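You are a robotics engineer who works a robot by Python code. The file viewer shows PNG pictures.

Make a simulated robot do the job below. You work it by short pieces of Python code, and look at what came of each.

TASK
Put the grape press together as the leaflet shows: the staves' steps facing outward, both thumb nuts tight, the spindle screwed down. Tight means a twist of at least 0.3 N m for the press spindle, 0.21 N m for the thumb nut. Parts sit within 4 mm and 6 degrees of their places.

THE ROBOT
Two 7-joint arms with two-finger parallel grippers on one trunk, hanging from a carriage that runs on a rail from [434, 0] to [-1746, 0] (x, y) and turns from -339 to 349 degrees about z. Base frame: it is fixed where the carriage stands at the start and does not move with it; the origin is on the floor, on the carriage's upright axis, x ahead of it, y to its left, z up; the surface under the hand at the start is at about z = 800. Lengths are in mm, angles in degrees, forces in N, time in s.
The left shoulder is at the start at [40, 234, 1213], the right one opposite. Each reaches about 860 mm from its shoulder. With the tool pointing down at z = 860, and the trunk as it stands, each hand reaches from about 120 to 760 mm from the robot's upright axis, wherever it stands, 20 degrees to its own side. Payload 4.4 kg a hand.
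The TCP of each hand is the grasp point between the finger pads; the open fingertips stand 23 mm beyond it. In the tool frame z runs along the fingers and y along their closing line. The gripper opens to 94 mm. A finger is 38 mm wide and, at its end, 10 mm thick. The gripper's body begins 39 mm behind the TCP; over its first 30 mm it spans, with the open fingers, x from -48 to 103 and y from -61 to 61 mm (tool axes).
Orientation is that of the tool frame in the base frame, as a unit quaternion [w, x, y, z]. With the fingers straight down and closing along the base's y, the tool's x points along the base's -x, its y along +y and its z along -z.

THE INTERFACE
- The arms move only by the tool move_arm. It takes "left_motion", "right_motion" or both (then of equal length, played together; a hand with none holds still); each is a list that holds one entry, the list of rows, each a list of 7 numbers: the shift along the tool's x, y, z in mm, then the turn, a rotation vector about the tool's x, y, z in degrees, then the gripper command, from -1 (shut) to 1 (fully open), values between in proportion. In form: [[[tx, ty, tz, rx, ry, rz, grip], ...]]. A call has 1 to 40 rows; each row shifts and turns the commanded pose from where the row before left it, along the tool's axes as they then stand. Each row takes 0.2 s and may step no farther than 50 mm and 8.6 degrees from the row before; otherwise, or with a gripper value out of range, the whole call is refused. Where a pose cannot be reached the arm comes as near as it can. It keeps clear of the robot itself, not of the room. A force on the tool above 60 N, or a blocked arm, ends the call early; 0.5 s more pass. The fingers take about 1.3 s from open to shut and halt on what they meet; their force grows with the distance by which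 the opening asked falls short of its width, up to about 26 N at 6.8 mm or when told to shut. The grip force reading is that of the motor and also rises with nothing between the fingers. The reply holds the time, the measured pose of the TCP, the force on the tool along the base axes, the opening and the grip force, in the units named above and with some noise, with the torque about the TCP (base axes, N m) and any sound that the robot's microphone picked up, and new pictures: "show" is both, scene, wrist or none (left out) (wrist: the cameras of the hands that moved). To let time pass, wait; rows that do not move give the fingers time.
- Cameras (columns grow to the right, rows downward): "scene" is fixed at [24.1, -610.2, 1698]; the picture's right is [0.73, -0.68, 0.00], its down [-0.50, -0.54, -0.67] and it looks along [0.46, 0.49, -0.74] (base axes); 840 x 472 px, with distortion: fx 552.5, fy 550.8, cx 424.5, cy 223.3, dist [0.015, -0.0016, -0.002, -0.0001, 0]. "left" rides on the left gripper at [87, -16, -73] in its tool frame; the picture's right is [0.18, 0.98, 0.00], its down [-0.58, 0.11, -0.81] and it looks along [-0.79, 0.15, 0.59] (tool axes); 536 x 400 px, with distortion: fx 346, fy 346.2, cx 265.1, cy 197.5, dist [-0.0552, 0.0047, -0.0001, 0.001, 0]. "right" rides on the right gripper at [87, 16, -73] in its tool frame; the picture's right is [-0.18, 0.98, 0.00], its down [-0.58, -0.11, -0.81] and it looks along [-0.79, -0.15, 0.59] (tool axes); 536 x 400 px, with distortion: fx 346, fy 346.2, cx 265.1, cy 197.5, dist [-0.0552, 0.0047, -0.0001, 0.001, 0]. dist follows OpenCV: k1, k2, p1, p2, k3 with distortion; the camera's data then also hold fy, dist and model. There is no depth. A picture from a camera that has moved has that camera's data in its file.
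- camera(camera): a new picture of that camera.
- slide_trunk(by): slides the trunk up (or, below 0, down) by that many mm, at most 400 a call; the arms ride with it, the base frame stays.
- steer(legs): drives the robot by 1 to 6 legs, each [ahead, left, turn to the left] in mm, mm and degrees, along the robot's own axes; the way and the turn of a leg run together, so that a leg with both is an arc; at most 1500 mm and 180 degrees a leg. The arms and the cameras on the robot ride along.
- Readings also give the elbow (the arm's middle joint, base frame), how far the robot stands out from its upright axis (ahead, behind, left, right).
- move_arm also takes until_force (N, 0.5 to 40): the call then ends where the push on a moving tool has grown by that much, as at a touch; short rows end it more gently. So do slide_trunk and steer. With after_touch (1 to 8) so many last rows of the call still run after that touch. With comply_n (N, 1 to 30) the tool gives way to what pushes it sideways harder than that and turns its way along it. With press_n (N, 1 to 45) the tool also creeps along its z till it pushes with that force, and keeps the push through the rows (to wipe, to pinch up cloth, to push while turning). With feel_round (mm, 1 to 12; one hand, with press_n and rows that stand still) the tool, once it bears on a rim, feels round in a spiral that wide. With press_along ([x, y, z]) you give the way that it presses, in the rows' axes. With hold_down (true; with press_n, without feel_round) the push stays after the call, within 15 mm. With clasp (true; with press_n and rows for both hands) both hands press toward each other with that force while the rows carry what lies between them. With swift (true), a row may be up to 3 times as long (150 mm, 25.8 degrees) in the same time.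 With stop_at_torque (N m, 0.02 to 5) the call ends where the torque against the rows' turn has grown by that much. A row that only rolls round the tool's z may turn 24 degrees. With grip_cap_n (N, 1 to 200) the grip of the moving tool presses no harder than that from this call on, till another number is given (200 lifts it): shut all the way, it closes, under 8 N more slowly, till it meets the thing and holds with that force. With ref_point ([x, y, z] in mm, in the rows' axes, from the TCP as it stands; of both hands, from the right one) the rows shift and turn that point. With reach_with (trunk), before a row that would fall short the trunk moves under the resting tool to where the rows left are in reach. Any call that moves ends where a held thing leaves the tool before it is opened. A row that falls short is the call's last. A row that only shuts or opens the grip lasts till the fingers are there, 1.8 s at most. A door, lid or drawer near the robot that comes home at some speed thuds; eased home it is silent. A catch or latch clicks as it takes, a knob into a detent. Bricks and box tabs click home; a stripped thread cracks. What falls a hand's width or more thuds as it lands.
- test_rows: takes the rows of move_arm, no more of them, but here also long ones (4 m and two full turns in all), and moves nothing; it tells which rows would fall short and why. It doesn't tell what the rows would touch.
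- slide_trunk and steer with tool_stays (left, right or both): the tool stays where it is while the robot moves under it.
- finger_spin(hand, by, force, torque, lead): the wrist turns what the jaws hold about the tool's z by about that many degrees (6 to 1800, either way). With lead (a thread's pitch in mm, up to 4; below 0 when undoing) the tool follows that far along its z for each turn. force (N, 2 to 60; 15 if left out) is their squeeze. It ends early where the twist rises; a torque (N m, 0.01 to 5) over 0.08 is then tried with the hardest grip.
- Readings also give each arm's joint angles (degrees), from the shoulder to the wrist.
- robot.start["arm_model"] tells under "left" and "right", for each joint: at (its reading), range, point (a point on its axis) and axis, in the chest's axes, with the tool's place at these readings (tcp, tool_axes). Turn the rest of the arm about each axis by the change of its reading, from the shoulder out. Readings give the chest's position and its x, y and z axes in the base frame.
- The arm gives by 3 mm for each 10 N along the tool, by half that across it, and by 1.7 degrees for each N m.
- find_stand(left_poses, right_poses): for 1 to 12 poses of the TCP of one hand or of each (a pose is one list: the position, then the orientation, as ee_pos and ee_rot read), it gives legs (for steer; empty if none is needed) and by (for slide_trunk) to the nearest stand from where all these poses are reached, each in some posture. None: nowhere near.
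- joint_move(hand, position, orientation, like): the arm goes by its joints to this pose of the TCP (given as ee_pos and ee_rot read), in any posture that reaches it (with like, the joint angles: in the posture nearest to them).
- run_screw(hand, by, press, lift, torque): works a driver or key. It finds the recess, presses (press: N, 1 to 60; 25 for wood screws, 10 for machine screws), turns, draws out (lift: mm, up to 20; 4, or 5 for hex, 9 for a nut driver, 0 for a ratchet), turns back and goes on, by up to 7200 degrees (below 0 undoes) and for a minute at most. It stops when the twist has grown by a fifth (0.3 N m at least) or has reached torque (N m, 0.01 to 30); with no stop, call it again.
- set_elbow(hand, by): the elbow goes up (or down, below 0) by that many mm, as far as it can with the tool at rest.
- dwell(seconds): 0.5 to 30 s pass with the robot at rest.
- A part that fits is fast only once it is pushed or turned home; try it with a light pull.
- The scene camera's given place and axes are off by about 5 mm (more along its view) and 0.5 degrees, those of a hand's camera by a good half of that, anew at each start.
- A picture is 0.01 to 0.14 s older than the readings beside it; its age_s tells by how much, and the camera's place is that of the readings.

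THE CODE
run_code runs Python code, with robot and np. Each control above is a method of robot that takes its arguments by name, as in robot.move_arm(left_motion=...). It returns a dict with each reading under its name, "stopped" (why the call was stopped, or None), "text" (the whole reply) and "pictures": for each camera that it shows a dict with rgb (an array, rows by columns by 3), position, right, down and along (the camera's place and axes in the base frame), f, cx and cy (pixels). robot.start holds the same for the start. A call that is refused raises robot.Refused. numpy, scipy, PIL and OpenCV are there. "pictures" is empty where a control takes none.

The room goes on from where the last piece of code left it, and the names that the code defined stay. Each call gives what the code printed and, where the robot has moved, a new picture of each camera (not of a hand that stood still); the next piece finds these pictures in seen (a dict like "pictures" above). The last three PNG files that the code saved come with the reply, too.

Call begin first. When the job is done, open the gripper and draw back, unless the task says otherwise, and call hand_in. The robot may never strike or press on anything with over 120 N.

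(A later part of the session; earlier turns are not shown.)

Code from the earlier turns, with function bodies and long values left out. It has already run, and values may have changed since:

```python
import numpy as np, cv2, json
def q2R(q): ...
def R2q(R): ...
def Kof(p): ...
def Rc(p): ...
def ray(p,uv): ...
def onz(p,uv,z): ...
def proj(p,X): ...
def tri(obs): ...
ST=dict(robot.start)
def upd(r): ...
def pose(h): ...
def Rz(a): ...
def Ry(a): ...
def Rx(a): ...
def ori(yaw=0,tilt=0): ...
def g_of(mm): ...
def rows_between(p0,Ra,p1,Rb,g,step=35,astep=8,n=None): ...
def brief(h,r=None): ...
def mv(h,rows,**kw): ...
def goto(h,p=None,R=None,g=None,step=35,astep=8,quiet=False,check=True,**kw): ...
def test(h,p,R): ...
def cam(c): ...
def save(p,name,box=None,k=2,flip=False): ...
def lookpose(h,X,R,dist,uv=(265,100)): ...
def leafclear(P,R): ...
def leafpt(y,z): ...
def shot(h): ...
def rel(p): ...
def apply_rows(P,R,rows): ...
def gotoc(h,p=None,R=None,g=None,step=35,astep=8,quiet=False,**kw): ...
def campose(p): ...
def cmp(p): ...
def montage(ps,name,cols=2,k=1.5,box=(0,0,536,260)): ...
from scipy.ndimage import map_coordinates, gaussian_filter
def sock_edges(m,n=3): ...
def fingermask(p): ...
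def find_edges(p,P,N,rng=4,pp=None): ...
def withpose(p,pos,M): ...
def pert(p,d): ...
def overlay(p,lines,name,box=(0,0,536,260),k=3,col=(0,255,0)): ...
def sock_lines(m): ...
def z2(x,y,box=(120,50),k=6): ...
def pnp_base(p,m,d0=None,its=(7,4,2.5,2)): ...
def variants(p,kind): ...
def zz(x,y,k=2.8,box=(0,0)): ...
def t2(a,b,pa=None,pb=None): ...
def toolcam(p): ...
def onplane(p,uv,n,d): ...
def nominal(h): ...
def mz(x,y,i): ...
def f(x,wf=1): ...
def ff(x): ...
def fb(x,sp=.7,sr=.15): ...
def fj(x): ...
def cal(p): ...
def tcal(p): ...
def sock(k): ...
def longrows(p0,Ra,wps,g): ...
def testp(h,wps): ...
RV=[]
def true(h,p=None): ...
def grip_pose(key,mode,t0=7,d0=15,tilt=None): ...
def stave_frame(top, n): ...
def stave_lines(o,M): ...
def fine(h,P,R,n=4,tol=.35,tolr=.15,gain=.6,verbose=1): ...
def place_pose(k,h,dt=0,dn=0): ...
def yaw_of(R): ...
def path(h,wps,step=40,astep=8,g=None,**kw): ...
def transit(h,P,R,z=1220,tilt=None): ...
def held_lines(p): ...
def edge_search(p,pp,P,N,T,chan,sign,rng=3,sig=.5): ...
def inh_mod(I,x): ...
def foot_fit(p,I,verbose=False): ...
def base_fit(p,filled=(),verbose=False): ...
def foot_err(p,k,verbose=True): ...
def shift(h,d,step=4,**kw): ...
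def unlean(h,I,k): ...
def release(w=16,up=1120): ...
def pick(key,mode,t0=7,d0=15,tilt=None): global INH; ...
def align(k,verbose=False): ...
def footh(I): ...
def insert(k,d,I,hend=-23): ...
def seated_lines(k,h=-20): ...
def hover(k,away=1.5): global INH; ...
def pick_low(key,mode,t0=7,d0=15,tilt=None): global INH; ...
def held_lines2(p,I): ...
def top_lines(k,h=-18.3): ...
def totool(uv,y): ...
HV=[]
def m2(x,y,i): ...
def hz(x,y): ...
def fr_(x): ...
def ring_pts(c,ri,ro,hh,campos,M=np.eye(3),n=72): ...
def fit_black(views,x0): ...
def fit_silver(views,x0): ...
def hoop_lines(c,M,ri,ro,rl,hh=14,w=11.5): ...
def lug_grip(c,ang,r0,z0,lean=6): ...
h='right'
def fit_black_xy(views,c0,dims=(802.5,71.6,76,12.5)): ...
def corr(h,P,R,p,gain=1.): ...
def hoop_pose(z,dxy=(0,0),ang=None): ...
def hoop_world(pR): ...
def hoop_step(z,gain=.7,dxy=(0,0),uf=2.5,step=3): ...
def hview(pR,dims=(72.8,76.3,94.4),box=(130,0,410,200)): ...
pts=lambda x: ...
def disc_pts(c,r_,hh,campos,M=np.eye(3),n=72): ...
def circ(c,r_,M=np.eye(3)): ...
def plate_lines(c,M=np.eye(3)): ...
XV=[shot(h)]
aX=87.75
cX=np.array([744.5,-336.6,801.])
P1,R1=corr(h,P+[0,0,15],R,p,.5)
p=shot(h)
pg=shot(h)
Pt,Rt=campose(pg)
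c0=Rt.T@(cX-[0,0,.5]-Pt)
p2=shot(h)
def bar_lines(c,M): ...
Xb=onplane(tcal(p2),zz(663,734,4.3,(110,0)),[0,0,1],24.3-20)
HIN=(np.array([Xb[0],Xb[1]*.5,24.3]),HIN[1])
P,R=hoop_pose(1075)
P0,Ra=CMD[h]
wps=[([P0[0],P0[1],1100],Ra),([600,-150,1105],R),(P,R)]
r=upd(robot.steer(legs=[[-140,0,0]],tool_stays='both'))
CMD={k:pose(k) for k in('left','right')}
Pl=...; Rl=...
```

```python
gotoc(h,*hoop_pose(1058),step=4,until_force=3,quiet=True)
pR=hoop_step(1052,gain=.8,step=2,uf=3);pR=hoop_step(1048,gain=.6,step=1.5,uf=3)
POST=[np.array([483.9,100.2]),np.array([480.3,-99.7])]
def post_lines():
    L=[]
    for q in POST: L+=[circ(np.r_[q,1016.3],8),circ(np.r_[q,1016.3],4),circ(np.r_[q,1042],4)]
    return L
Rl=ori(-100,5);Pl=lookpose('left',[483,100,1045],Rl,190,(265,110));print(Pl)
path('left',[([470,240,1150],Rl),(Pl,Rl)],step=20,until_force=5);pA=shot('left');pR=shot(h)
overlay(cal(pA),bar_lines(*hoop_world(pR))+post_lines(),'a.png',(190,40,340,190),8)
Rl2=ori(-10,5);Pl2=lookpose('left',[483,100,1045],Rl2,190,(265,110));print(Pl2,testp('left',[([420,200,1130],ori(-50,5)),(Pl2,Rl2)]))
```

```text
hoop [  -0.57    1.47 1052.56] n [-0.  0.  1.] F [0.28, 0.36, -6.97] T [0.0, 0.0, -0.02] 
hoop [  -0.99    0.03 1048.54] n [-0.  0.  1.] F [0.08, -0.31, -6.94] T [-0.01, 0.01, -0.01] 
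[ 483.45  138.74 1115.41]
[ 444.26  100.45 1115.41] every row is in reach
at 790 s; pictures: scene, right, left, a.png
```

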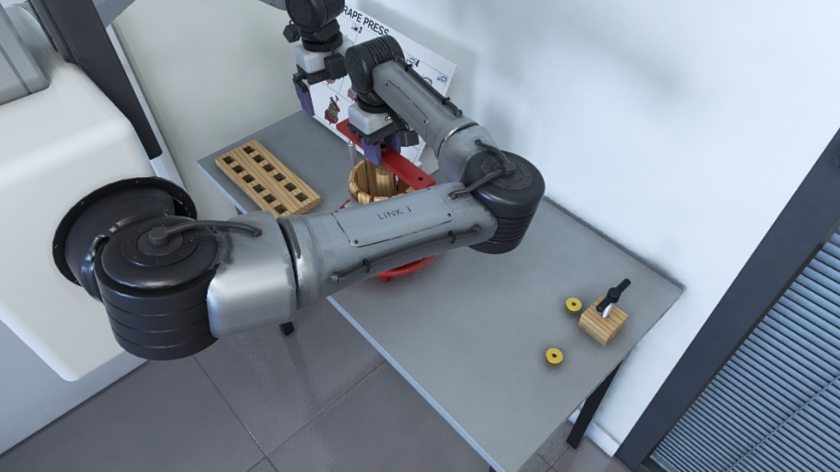

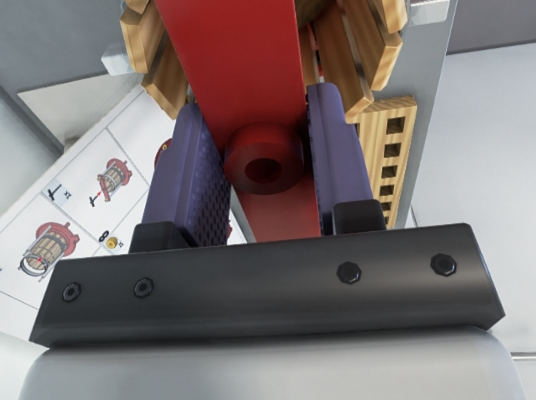

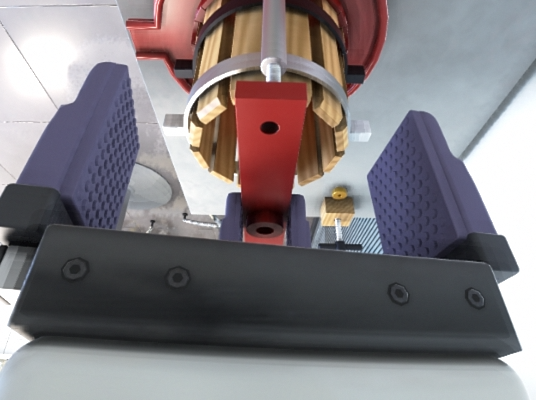

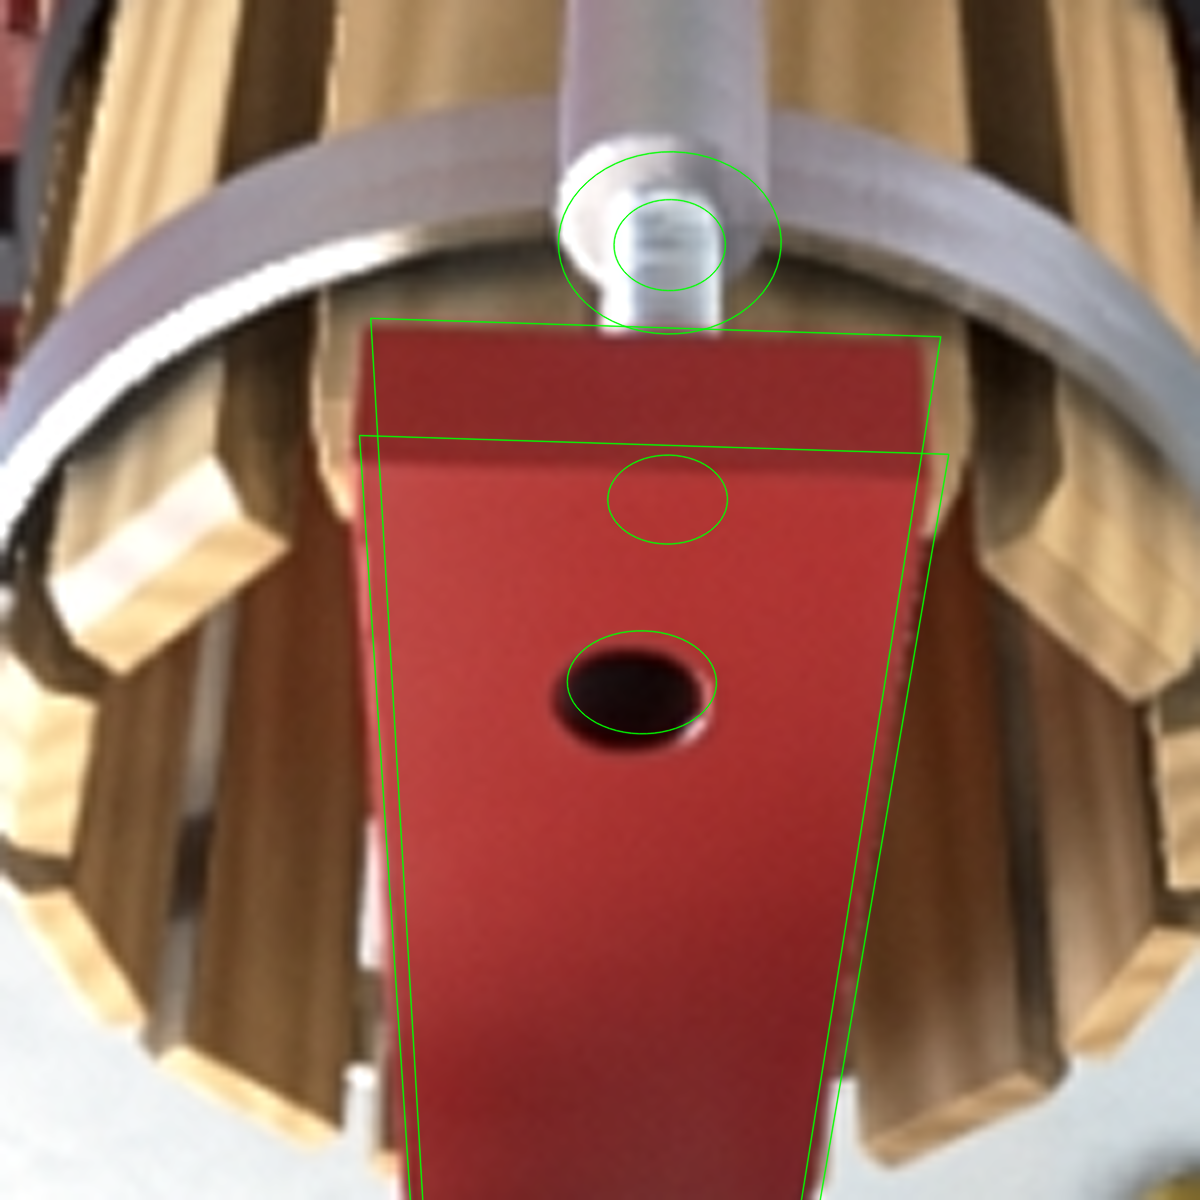

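```python
path('left',[([450,200,1135],ori(-100,5)),([410,190,1135],ori(-40,5)),([400,100,1125],ori(-10,12))],step=20,until_force=5);pB=shot('left');pR=shot(h);brief('left')
print(hoop_world(pR)[0],proj(cal(pB),[483,100,1045]))
u0,v0=map(int,proj(cal(pB),[483,100,1045]));bx=(u0-75,v0-75,u0+75,v0+75)
overlay(cal(pB),bar_lines(*hoop_world(pR))+post_lines(),'a.png',bx,8)
```

```text
left t 799.2 p [ 399.5  101.7 1124.8] yaw -10.2 z [ 0.2  -0.04 -0.98] F [0.2, 0.5, 0.0] T [-0.02, 0.03, 0.01] open 94.0 ff 0.0 stop None
[ 481.11    0.33 1048.54] [272.18 125.52]
at 799 s; pictures: scene, left, a.png
```

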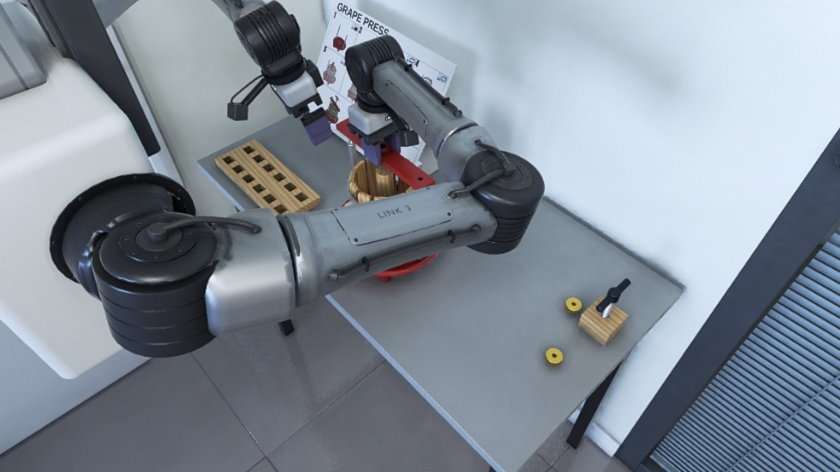

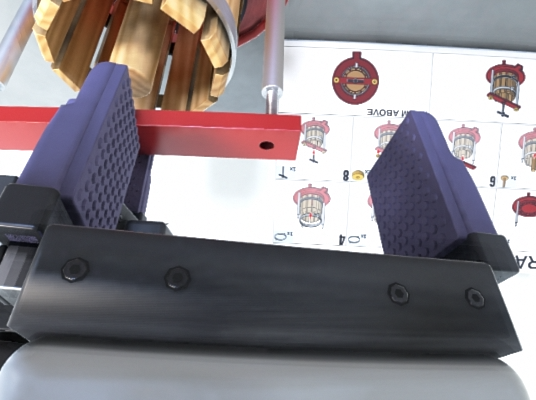

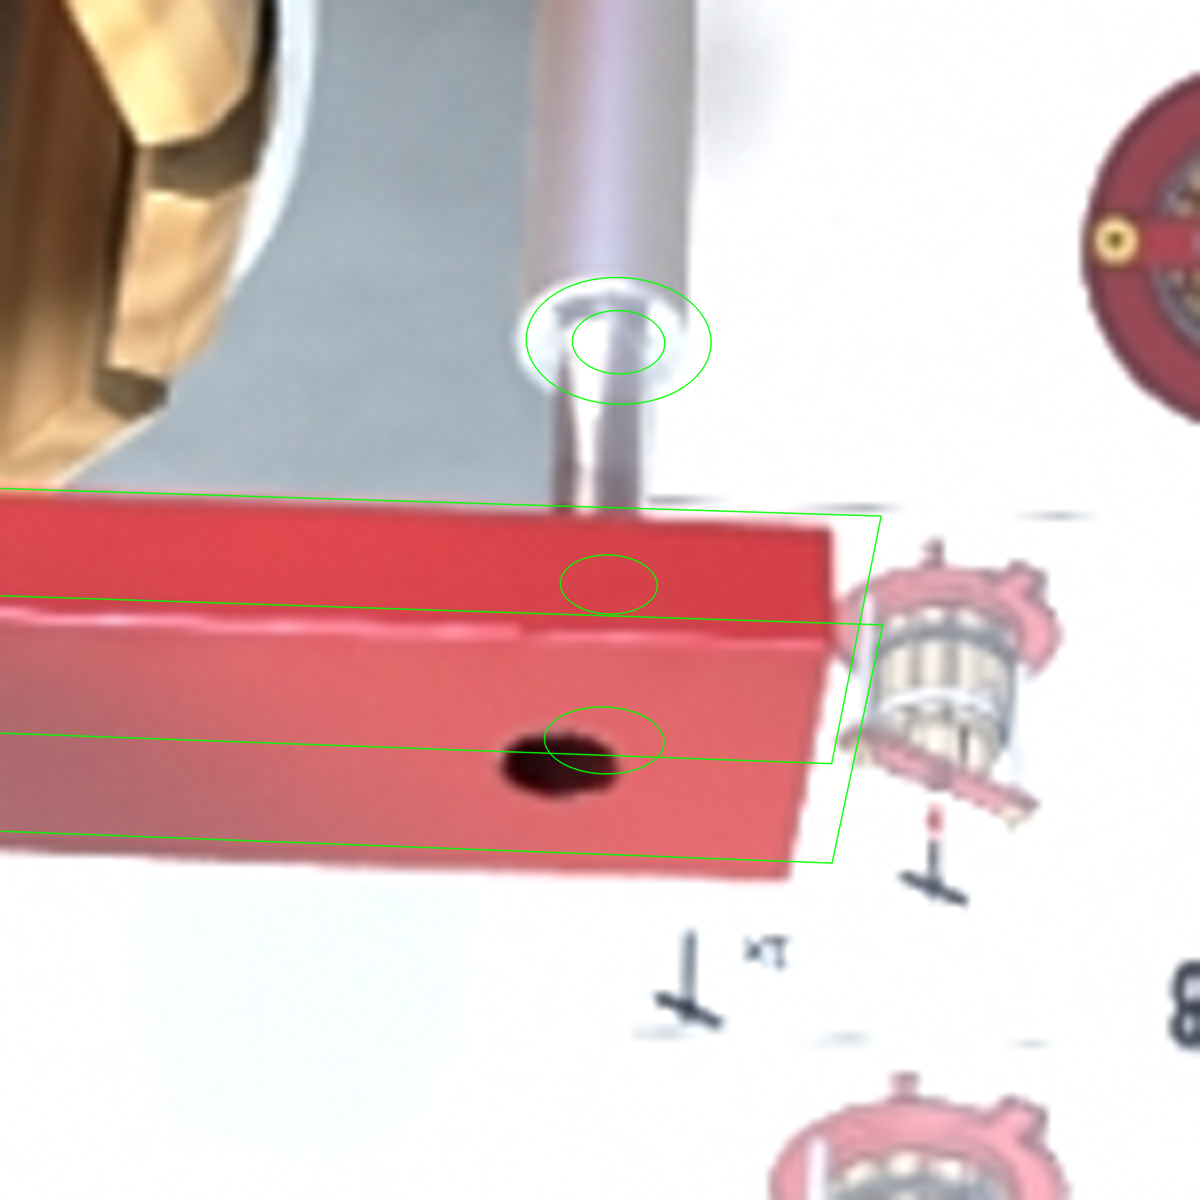

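```python
Hh,e1=tri([(cal(pA),zz(630,700,8,(190,40))),(cal(pB),zz(560,765,8,bx[:2]))]);Sh,e2=tri([(cal(pA),zz(663,222,8,(190,40))),(cal(pB),zz(603,338,8,bx[:2]))]);print(Hh,e1,Sh,e2,Hh-Sh)
c,M=hoop_world(pR);print('model hole',c+M@[100,0,12],np.degrees(np.arctan2(M[1,0],M[0,0])))
Xb=onplane(tcal(p2),zz(663,734,4.3,(110,0)),[0,0,1],24.3-22);print(Xb)
HIN=(np.array([Xb[0],-0.3,24.3]),HIN[1])
c,M=hoop_world(pR);print('new model hole',c+M@[100,0,12],'minus post',(c+M@[100,0,12])[:2]-POST[0])
def bar_lines(c,M):
    L=[[c+M@[x,y,z] for x,y in[(-120,-17),(120,-17),(120,17),(-120,17),(-120,-17)]] for z in(0,12)]
    return L+[circ(c+M@[x,0,12],4.75,M) for x in(-100,100)]+[circ(c+M@[0,0,22],r_,M) for r_ in(6.6,14)]
def blob(p,uv,rad=14,thr=None):
    im=p['rgb'][...,0].astype(float);u,v=int(round(uv[0])),int(round(uv[1]));w=im[v-rad:v+rad+1,u-rad:u+rad+1]
    hi=np.median(w);lo=np.percentile(w,2);m=np.clip((hi*.7+lo*.3-w)/(.4*(hi-lo)),0,1)
    from scipy.ndimage import label
    l,n=label(m>0);k=l[np.unravel_index(gaussian_filter(w,1.5).argmin(),w.shape)];m=m*(l==k)
    yy,xx=np.mgrid[-rad:rad+1,-rad:rad+1];return np.array([u+(xx*m).sum()/m.sum(),v+(yy*m).sum()/m.sum()])
def hole_off():
    q=shot('left');pR=shot(h);c,M=hoop_world(pR);hc=c+M@[100,0,12]
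    uv=blob(q,proj(cal(q),hc+[-.5,-1.3,0]),10);X=onz(cal(q),uv,hc[2]+(Hh[2]-1060.5));print('hole-stud',X[:2]-Sh[:2],'model',hc[:2]-POST[0],'z',c[2],'yaw',np.degrees(np.arctan2(M[1,0],M[0,0])));return q,pR,X[:2]-Sh[:2]
q,pR,o=hole_off()
```

```text
[ 482.27   97.82 1059.46] [array([1.1, 2.6]), array([ 1.4, -1.8])] [ 483.99   99.66 1014.69] [array([0.9, 1.9]), array([ 1.2, -1.2])] [-1.71 -1.84 44.77]
model hole [ 482.34  100.34 1060.33] 89.28928174701402
[ 1.36 -0.05  2.3 ]
new model hole [ 482.37   98.05 1060.34] minus post [-1.53 -2.15]
hole-stud [ 0.63 -2.92] model [-1.53 -2.15] z 1048.5428551518796 yaw 89.28973710566439
at 800 s; pictures: scene
```

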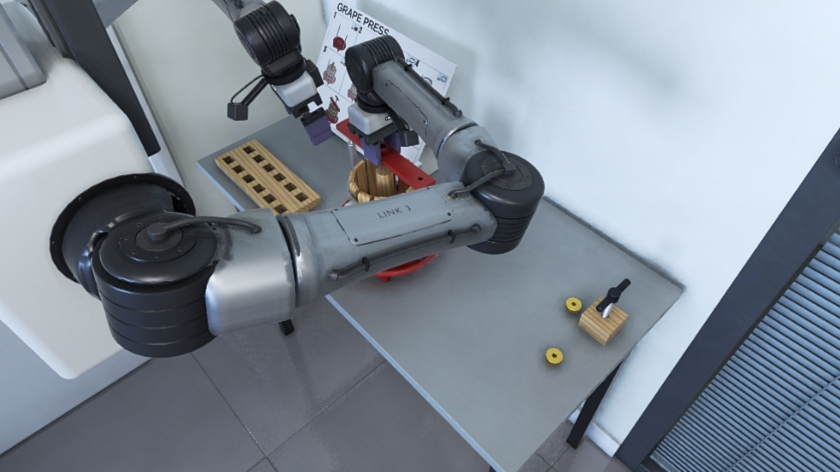

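```python
ANG=88.97;CB=np.array([482.25,0.1])
def bar_err(pR):
    c,M=hoop_world(pR);e=[(c+M@[sg*100,0,0]) for sg in(1,-1)]
    print('   ends',e[0][:2]-POST[0],e[1][:2]-POST[1],'z',round(e[0][2],1),round(e[1][2],1));return max(np.linalg.norm(e[i][:2]-POST[i]) for i in(0,1))
for z in(1046,1045,1044.5,1044.5,1044.5):
    pR=hoop_step(z,gain=.75 if z==1046 else .5,step=1.5,uf=3)
    if bar_err(pR)<.7: break
pR=hoop_step(1034,gain=.3,step=1,uf=3);bar_err(pR)
q=shot('left');save(q,'a.png',bx,8)
```

```text
hoop [   0.18   -1.8  1045.1 ] n [ 0.01 -0.    1.  ] F [0.06, 0.06, -6.93] T [0.02, 0.02, -0.03] 
   ends [ 0.68 -1.92] [-0.03 -1.97] z 1045.4 1044.8
hoop [   1.85   -0.8  1045.11] n [ 0.01 -0.    1.  ] F [0.33, 0.22, -7.05] T [0.0, -0.02, 0.01] 
   ends [ 2.41 -0.92] [ 1.6  -0.97] z 1045.5 1044.8
hoop [   0.09   -0.3  1045.8 ] n [0. 0. 1.] F [0.0, 0.33, -6.85] T [0.04, 0.02, 0.02] 
   ends [-0.2  -0.41] [ 0.68 -0.49] z 1045.6 1046.0
hoop [   0.41   -0.02 1042.59] n [-0.  0.  1.] F [0.09, 0.18, -7.01] T [0.01, 0.0, -0.01] 
   ends [-0.06 -0.13] [ 1.19 -0.21] z 1042.4 1042.8
hoop [  -0.41    0.23 1045.79] n [-0.01 -0.01  1.  ] F [-0.33, 0.03, -6.96] T [-0.01, 0.01, -0.01] 
   ends [-0.05  0.11] [-0.47  0.05] z 1046.4 1045.2
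hoop [  -0.39    0.74 1041.89] n [-0.01  0.    1.  ] F [1.87, -0.34, -7.5] T [0.02, -0.05, 0.01] STOP
   ends [-0.26  0.62] [-0.22  0.56] z 1041.8 1042.0
at 812 s; pictures: scene, right, a.png
```

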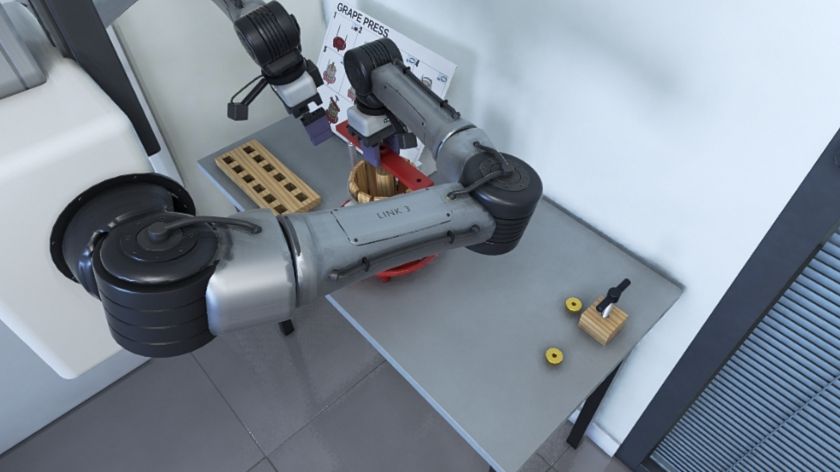

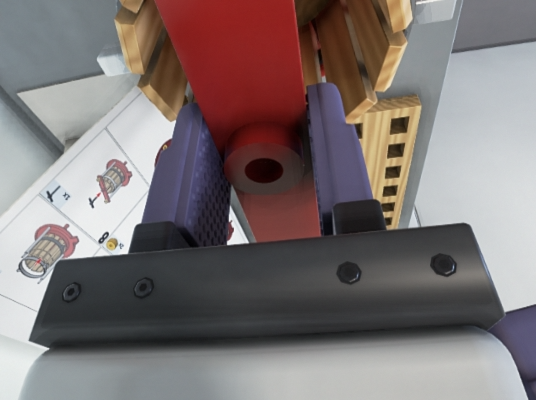

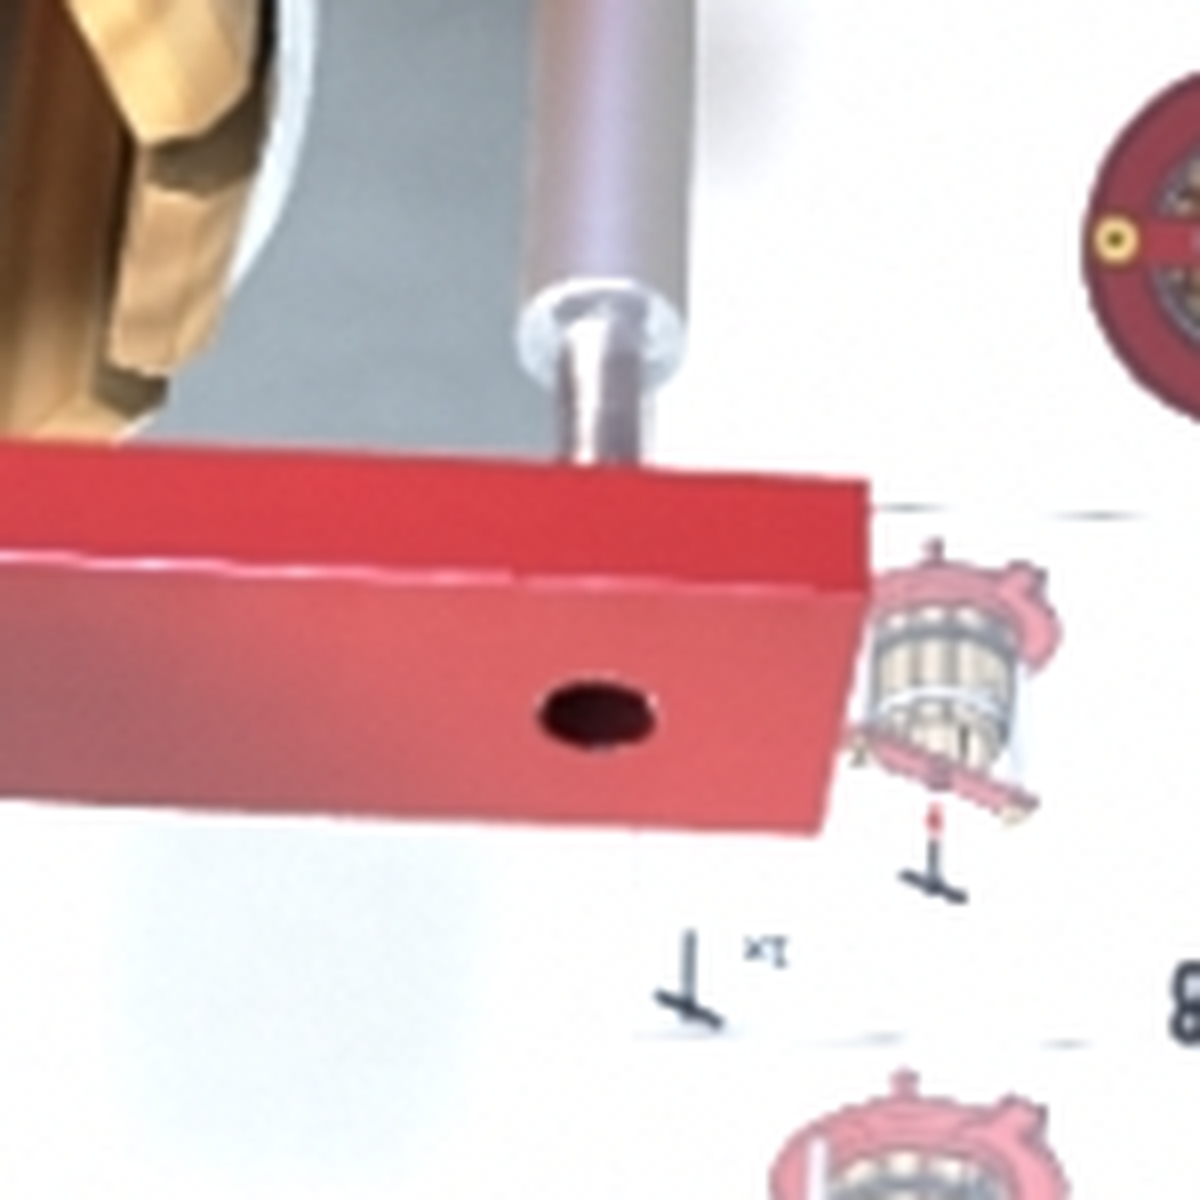

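```python
shift(h,[.8,-.4,0],step=1);pR=shot(h);bar_err(pR);print(ST['right_mean force'],ST['right_wrist_torque'])
r=shift(h,[0,0,-8],step=1,until_force=5);pR=shot(h);bar_err(pR);print(r['stopped'],ST['right_mean force'],ST['right_wrist_torque'])
q=shot('left');save(q,'a.png',bx,8)
```

```text
ends [-0.34  0.06] [-0.34 -0.01] z 1041.8 1042.1
[0.82, -0.16, -6.38] [-0.04, -0.02, -0.01]
   ends [-0.56 -0.42] [-0.56 -0.49] z 1034.1 1033.7
None [0.76, 0.28, -6.48] [-0.01, 0.01, -0.01]
at 816 s; pictures: scene, right, a.png
```

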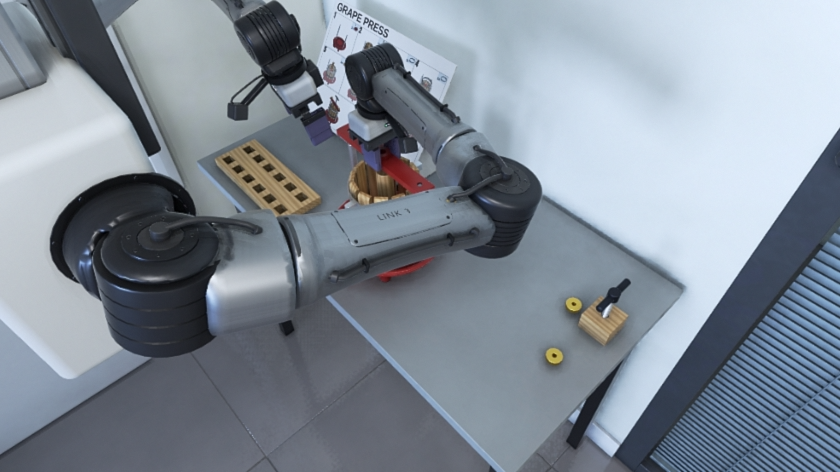

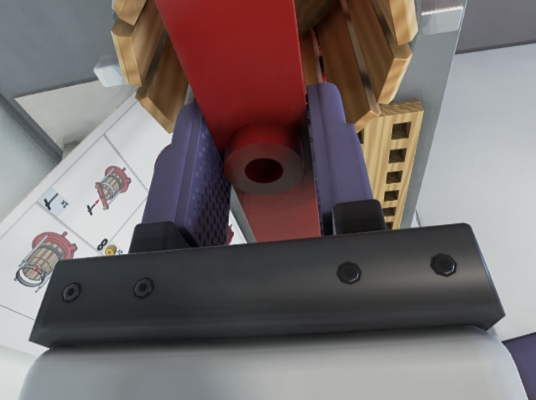

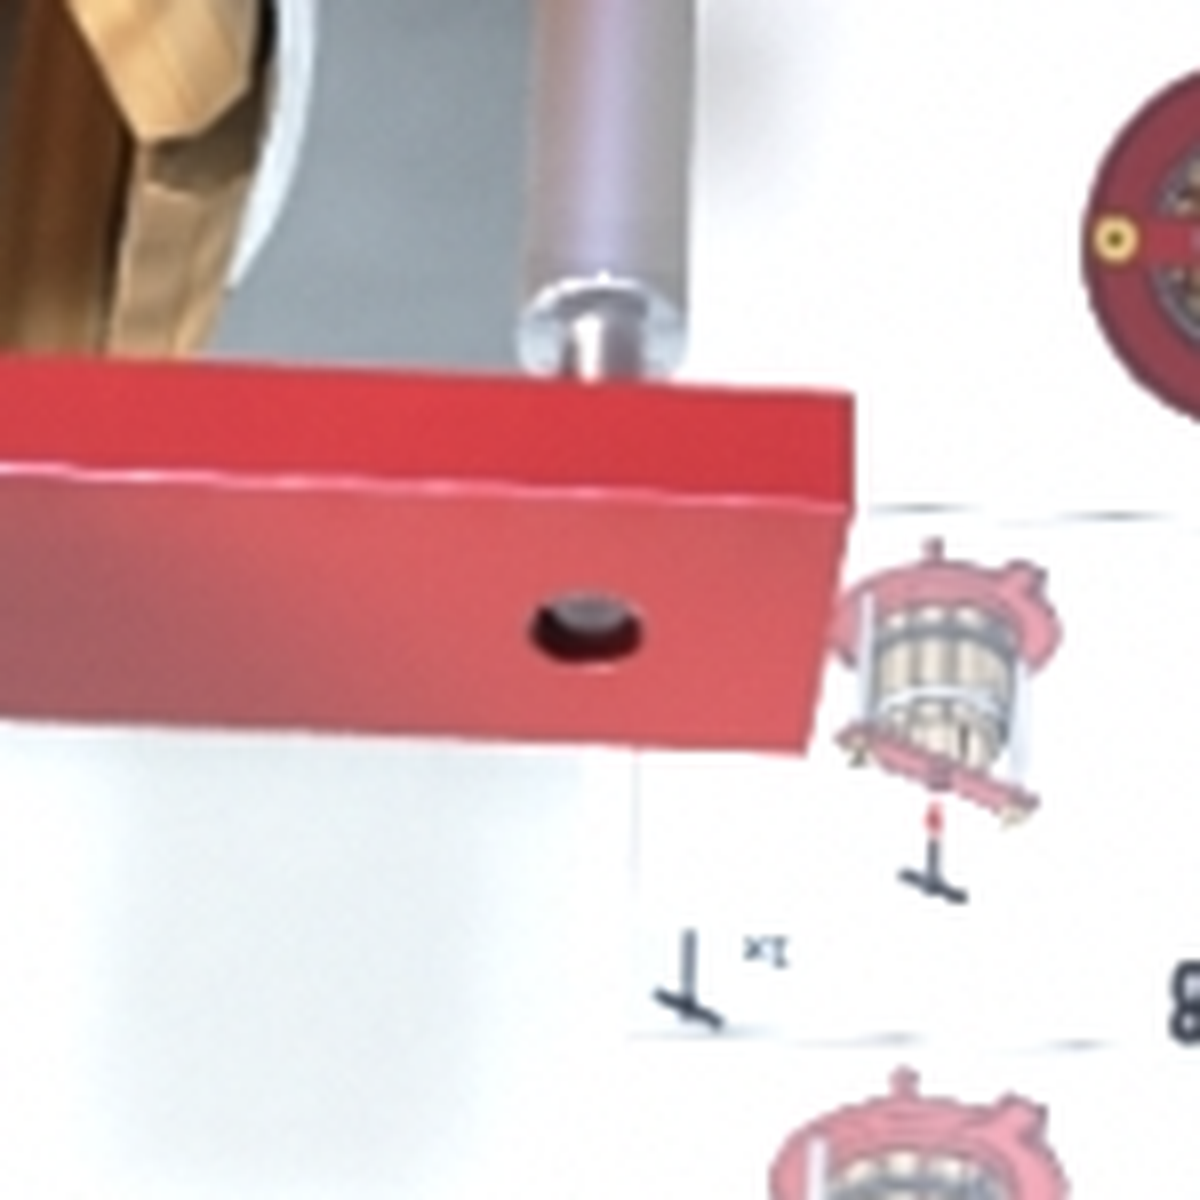

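```python
r=shift(h,[.5,0,-23],step=1.5,until_force=7);pR=shot(h);bar_err(pR);print(r['stopped'],ST['right_mean force'],ST['right_wrist_torque'])
assert hoop_world(pR)[0][2]<1019
gotoc(h,g=g_of(46));upd(robot.dwell(seconds=.5))
r=shift(h,[0,0,40],step=5,until_force=4);print(r['stopped'])
pX=shot(h)
shift(h,[0,0,50],step=15)
path(h,[([480,-250,1130],ori(45,-5)),([470,-380,1080],ori(10,-15))],g=1)
q=shot('left');save(q,'a.png',(bx[0],0,bx[2],150),7)
```

```text
ends [ 0.6  -1.26] [ 0.87 -1.33] z 1014.8 1014.8
stopped in row 16 (right hand): the force on the tool changed by as much as was asked; the commanded pose now lies on the row's line, as far along as the tool got [0.9, 0.43, -5.6] [-0.02, 0.02, 0.05]
right t 821.2 p [ 482.9    3.6 1039.4] yaw 89.0 z [ 0.01  0.   -1.  ] F [0.1, -0.5, 0.3] T [0.0, 0.03, 0.0] open 45.8 ff 0.1 stop None
None
at 829 s; pictures: scene, right, a.png
```

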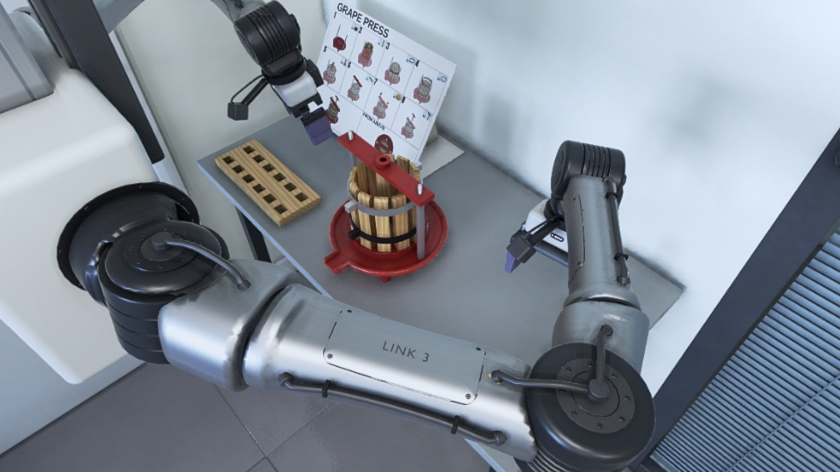

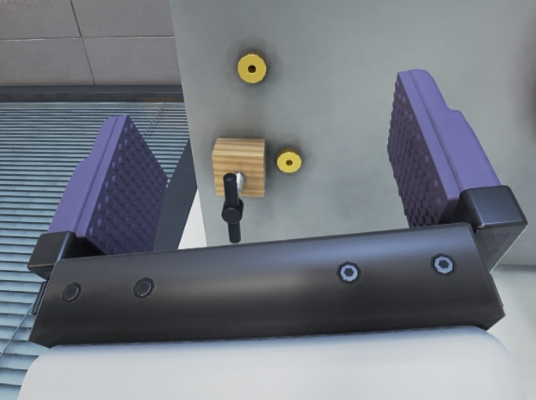

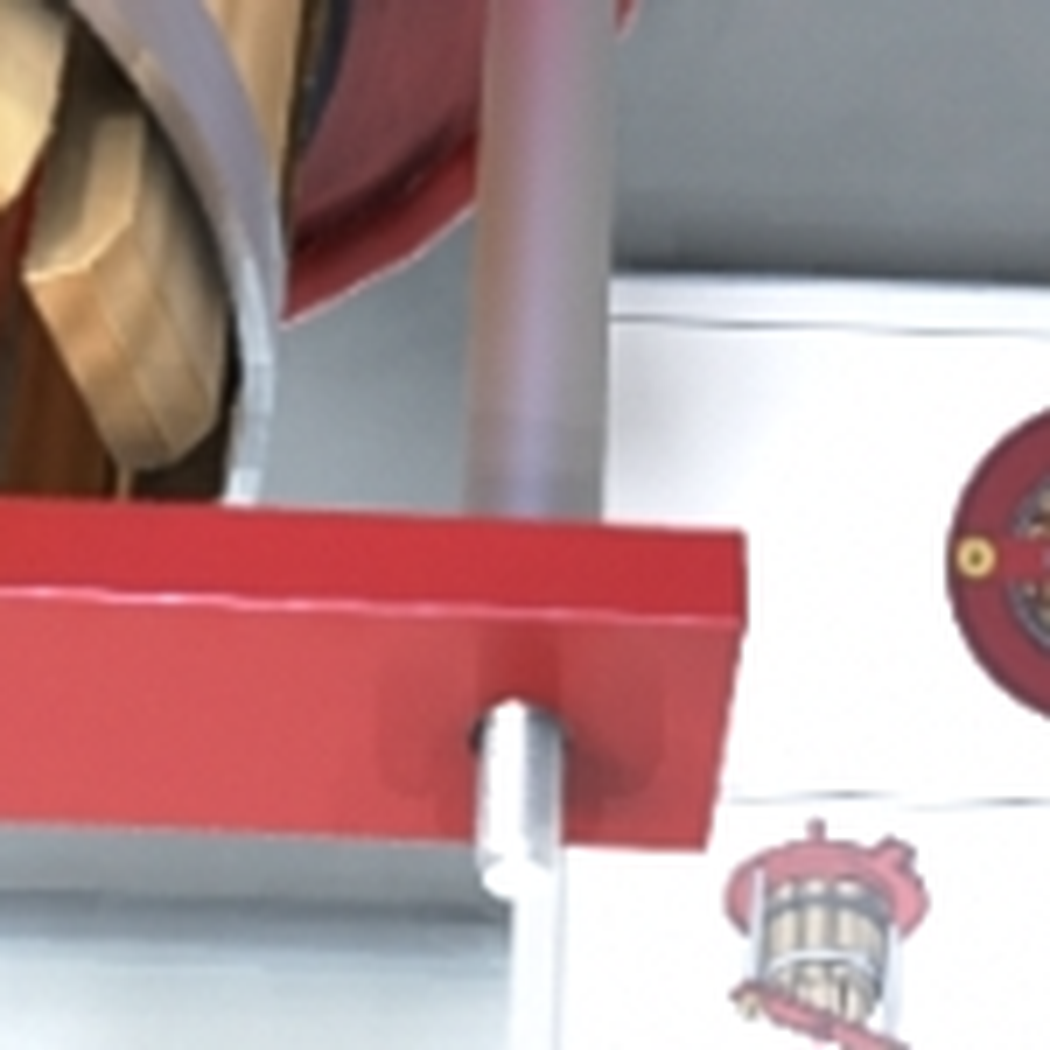

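```python
NV=[shot(h)]
gotoc(h,[450,-400,930],ori(10,-18),quiet=True);NV.append(shot(h))
gotoc(h,[500,-370,1020],ori(10,-18),quiet=True);gotoc(h,[590,-370,1000],ori(10,-22),quiet=True);NV.append(shot(h))
save(NV[1],'a.png',(150,20,390,240),5.5);save(NV[2],'b.png',(130,0,370,220),5.5)
```

```text
at 834 s; pictures: scene, right, a.png, b.png
```

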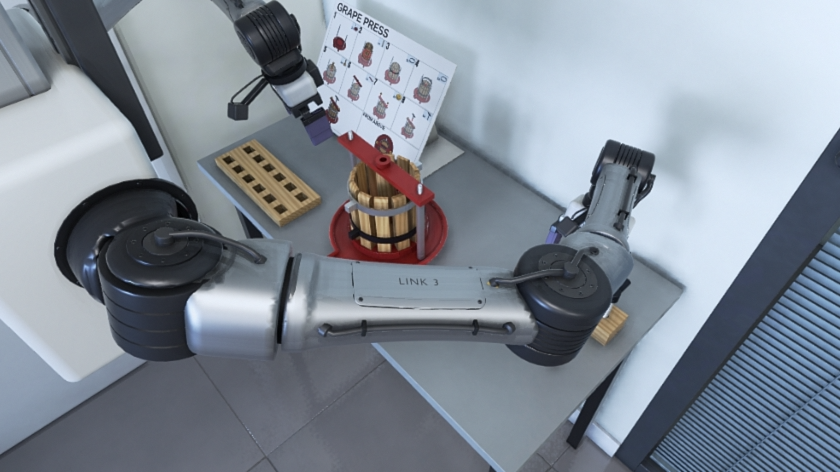

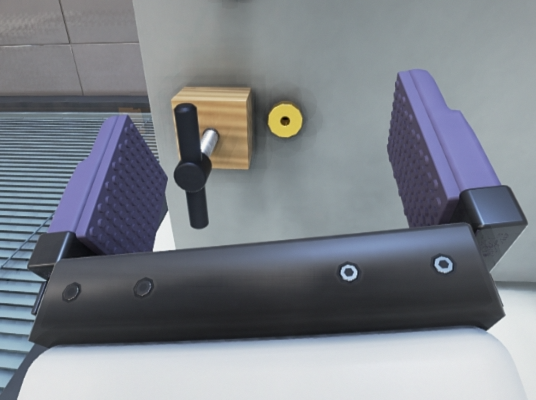

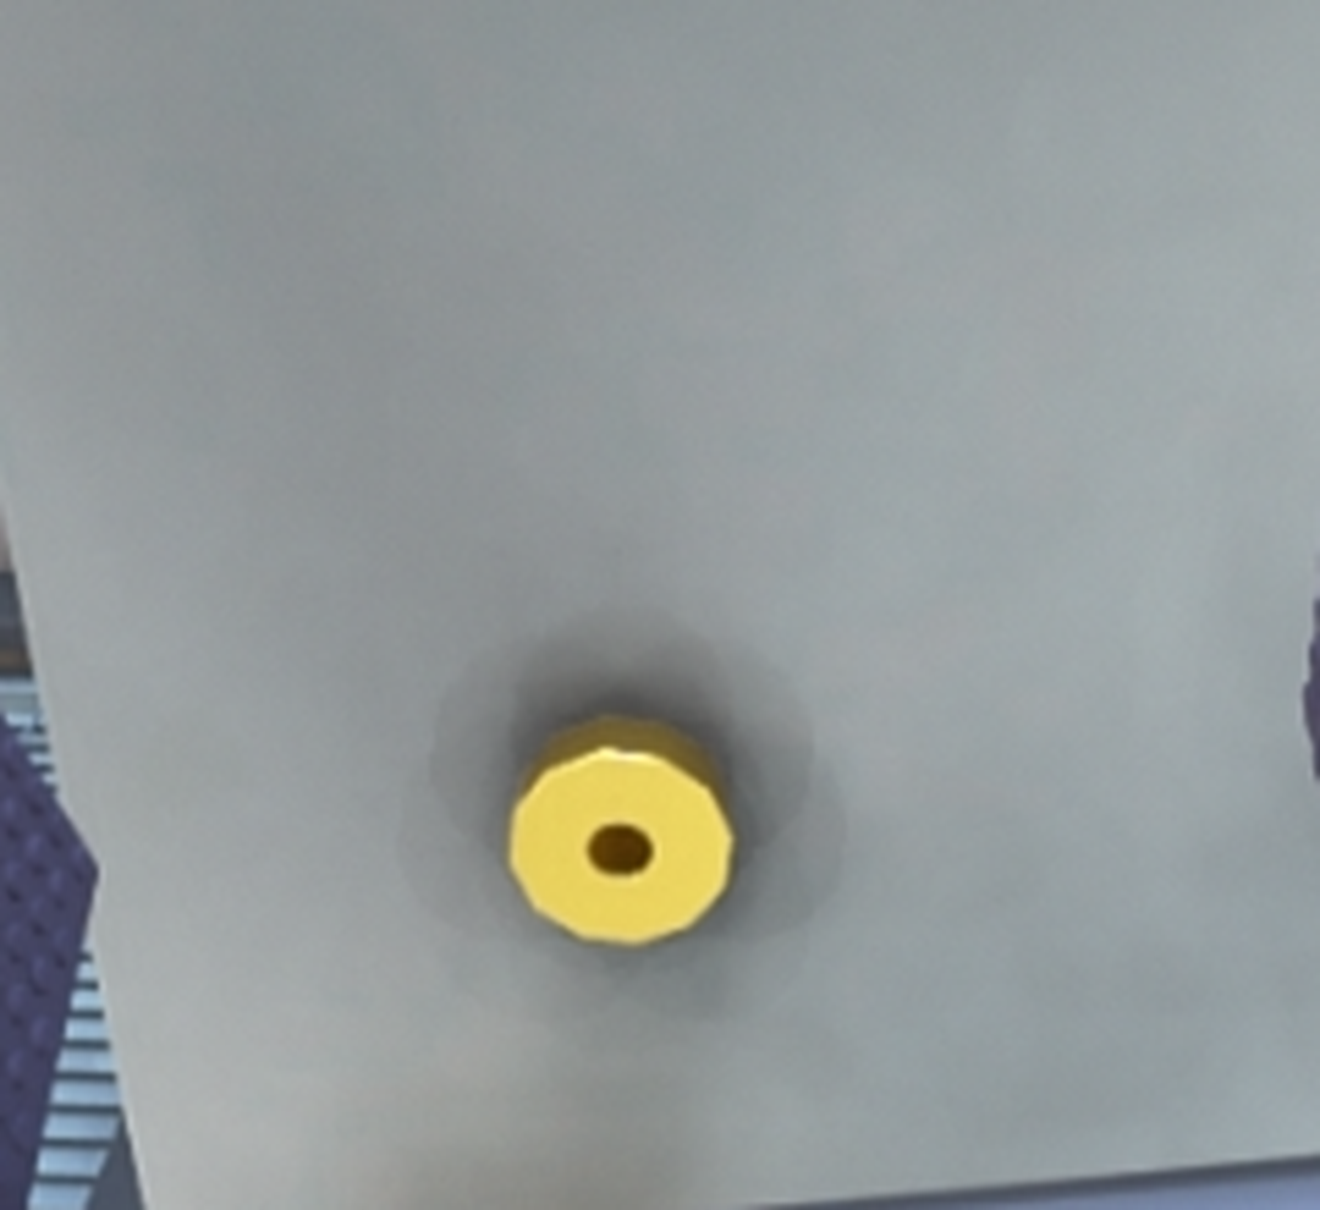

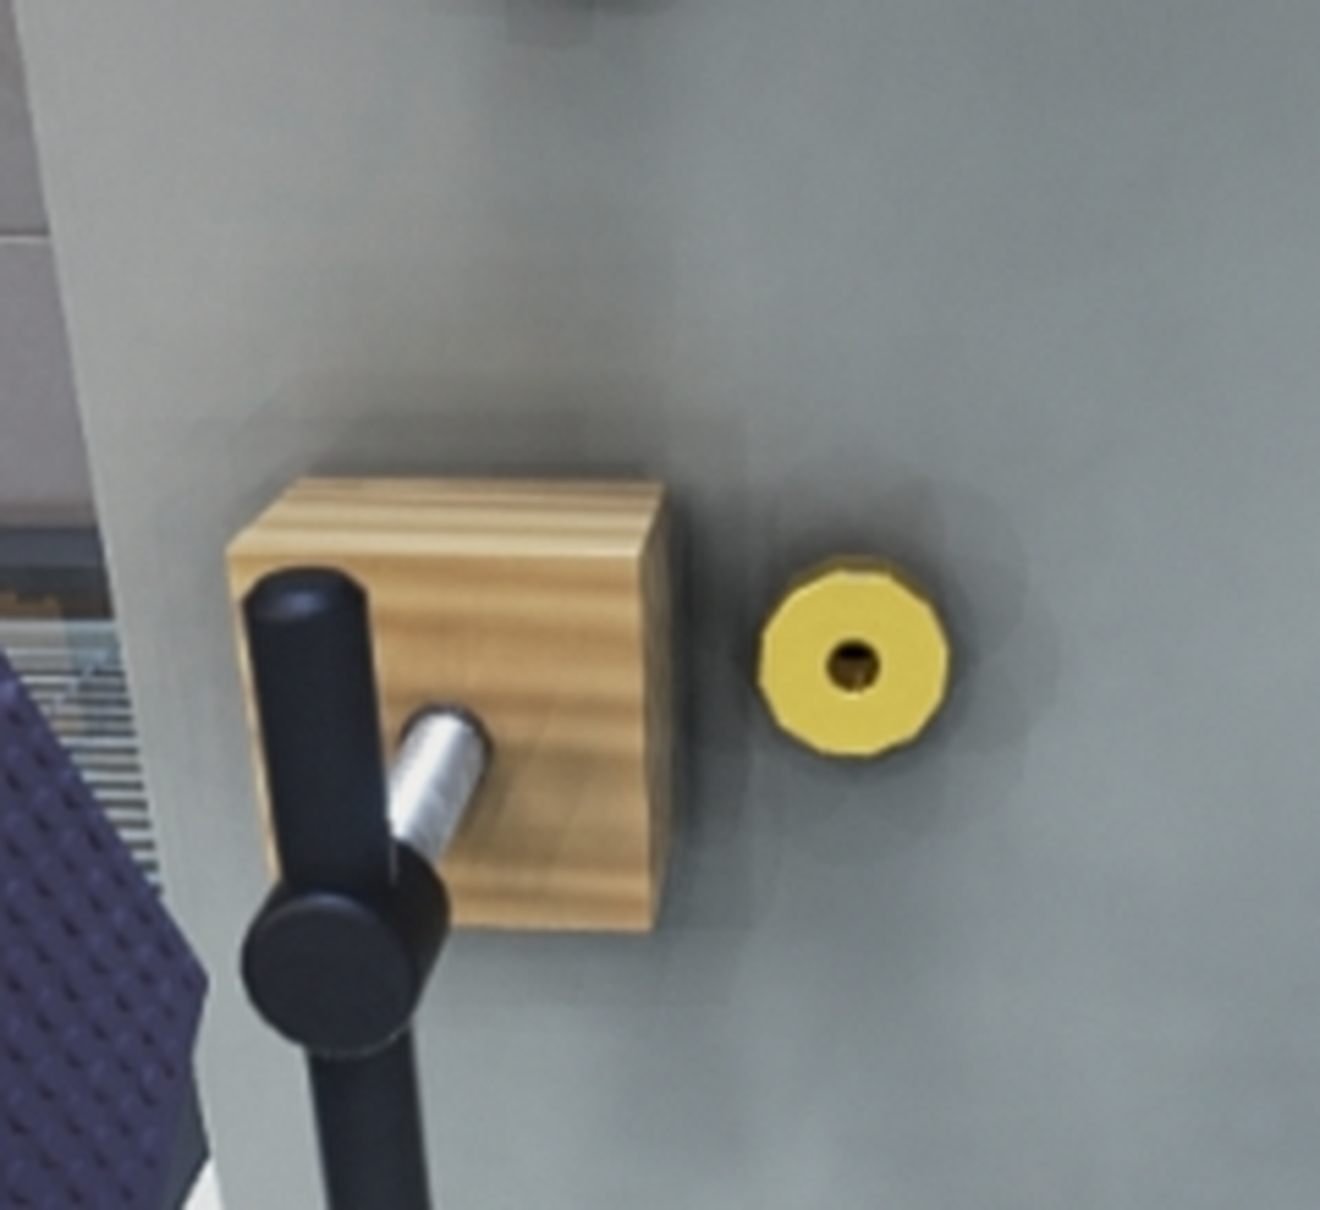

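```python
za=lambda x,y:zz(x,y,5.5,(150,20));zb=lambda x,y:zz(x,y,5.5,(130,0))
N1,e=tri([(cal(NV[1]),za(621,849)),(cal(NV[0]),(252,68.5)),(cal(HV[1]),hz(181,92)),(cal(HV[3]),hz(-2,352))]);print(N1,e)
N2,e=tri([(cal(NV[2]),zb(854,666)),(cal(NV[0]),(289,161.5)),(cal(HV[1]),hz(371,508)),(cal(HV[3]),hz(323,780))]);print(N2,e)
for N,v,cs in((N1,NV[1],[za(*c) for c in[(606,748),(660,757),(704,786),(733,845),(724,887),(690,925),(635,943),(581,936),(535,908),(510,862),(517,810),(552,768)]]),(N2,NV[2],[zb(*c) for c in[(838,571),(888,573),(926,600),(948,645),(946,690),(920,732),(875,756),(826,753),(783,728),(759,682),(763,634),(793,592)]])):
    X=onz(cal(v),cs,N[2])[:,:2];c=X.mean(0);an=np.degrees(np.arctan2(*(X-c).T[::-1]));m_=np.degrees(np.angle(np.exp(1j*np.radians(an*12)).mean()))/12
    print(c,np.linalg.norm(X-c,axis=1).mean(),'vertex angle',m_)
print('block bottom',onz(cal(NV[2]),[zb(665,484),zb(303,479)],800.5))
for z in(840,845):print('block top',z,onz(cal(NV[2]),[zb(640,555),zb(228,550),zb(652,932),zb(446,745)],z))
print('hub',tri([(cal(NV[2]),zb(329,975)),(cal(XV[0]),hz(52,112)),(cal(RV[2]),m2(262,475,2))]))
print(onz(cal(NV[2]),[zb(243,975),zb(415,975)],911),onz(cal(NV[2]),[zb(247,610),zb(367,605),(199.5,224)],902))
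```

```text
[ 519.22 -408.13  813.92] [array([ 1.4, -0.6]), array([-0.9,  1. ]), array([0.9, 0.1]), array([-1.6, -0.8])]
[ 632.47 -365.05  815.9 ] [array([-1. , -0.4]), array([-0.4,  0.8]), array([ 0.5, -1.2]), array([1.2, 0.5])]
[ 519.83 -409.23] 15.212948323868332 vertex angle 7.902886342370937
[ 632.48 -364.01] 15.266027015336682 vertex angle 12.993518361558342
block bottom [[ 608.7  -394.86  800.5 ]
 [ 608.21 -453.2   800.5 ]]
block top 840 [[ 608.38 -394.67  840.  ]
 [ 608.08 -453.82  840.  ]
 [ 668.02 -394.72  840.  ]
 [ 637.34 -424.74  840.  ]]
block top 845 [[ 606.89 -394.1   845.  ]
 [ 606.6  -452.13  845.  ]
 [ 665.4  -394.15  845.  ]
 [ 635.3  -423.6   845.  ]]
hub (array([ 637.65, -424.59,  910.08]), [array([ 1. , -0.4]), array([-0.4,  0.1]), array([-0.6,  0.2])])
[[ 637.72 -435.43  911.  ]
 [ 637.19 -414.71  911.  ]] [[ 596.41 -431.63  902.  ]
 [ 595.74 -418.01  902.  ]
 [ 682.05 -425.12  902.  ]]
at 834 s; pictures: none, as the robot has not moved
```

```python
def nut_lines(c,M,hh=13.5):
    L=[[c+M@[15*np.cos(t),15*np.sin(t),z] for t in np.radians(np.arange(13)*30+15)] for z in(0,hh)]
    return L+[circ(c+M@[0,0,hh],4.3,M)]
def yellow_top(p,X,z):
    uv=proj(cal(p),X);im=p['rgb'].astype(float);q=dict(p);q['rgb']=np.repeat(p['rgb'][...,1:2],3,2)
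    return onz(cal(p),blob(q,uv,20),z)
aN=-7.1;R=ori(aN,0);cN=np.array([519.6,-408.8,800.5]);P=np.r_[cN[:2],826.]
path(h,[([520,-390,1000],ori(0,-5)),(P+[0,0,100],R)],g=g_of(48),step=25);gotoc(h,P+[0,0,30],R,step=5,until_force=4)
p=shot(h);Pt,Rt=campose(p);print(P+[0,0,30]-Pt)
overlay(cal(p),nut_lines(cN,Rz(aN)),'a.png',(160,20,380,180),6)
```

```text
right t 839.5 p [ 518.6 -409.4  855.7] yaw -7.2 z [ 0.  0. -1.] F [0.4, -0.6, -1.1] T [-0.01, 0.0, 0.02] open 48.0 ff 0.1 stop None
[ 3.18  1.54 -0.22]
at 840 s; pictures: scene, right, a.png
```

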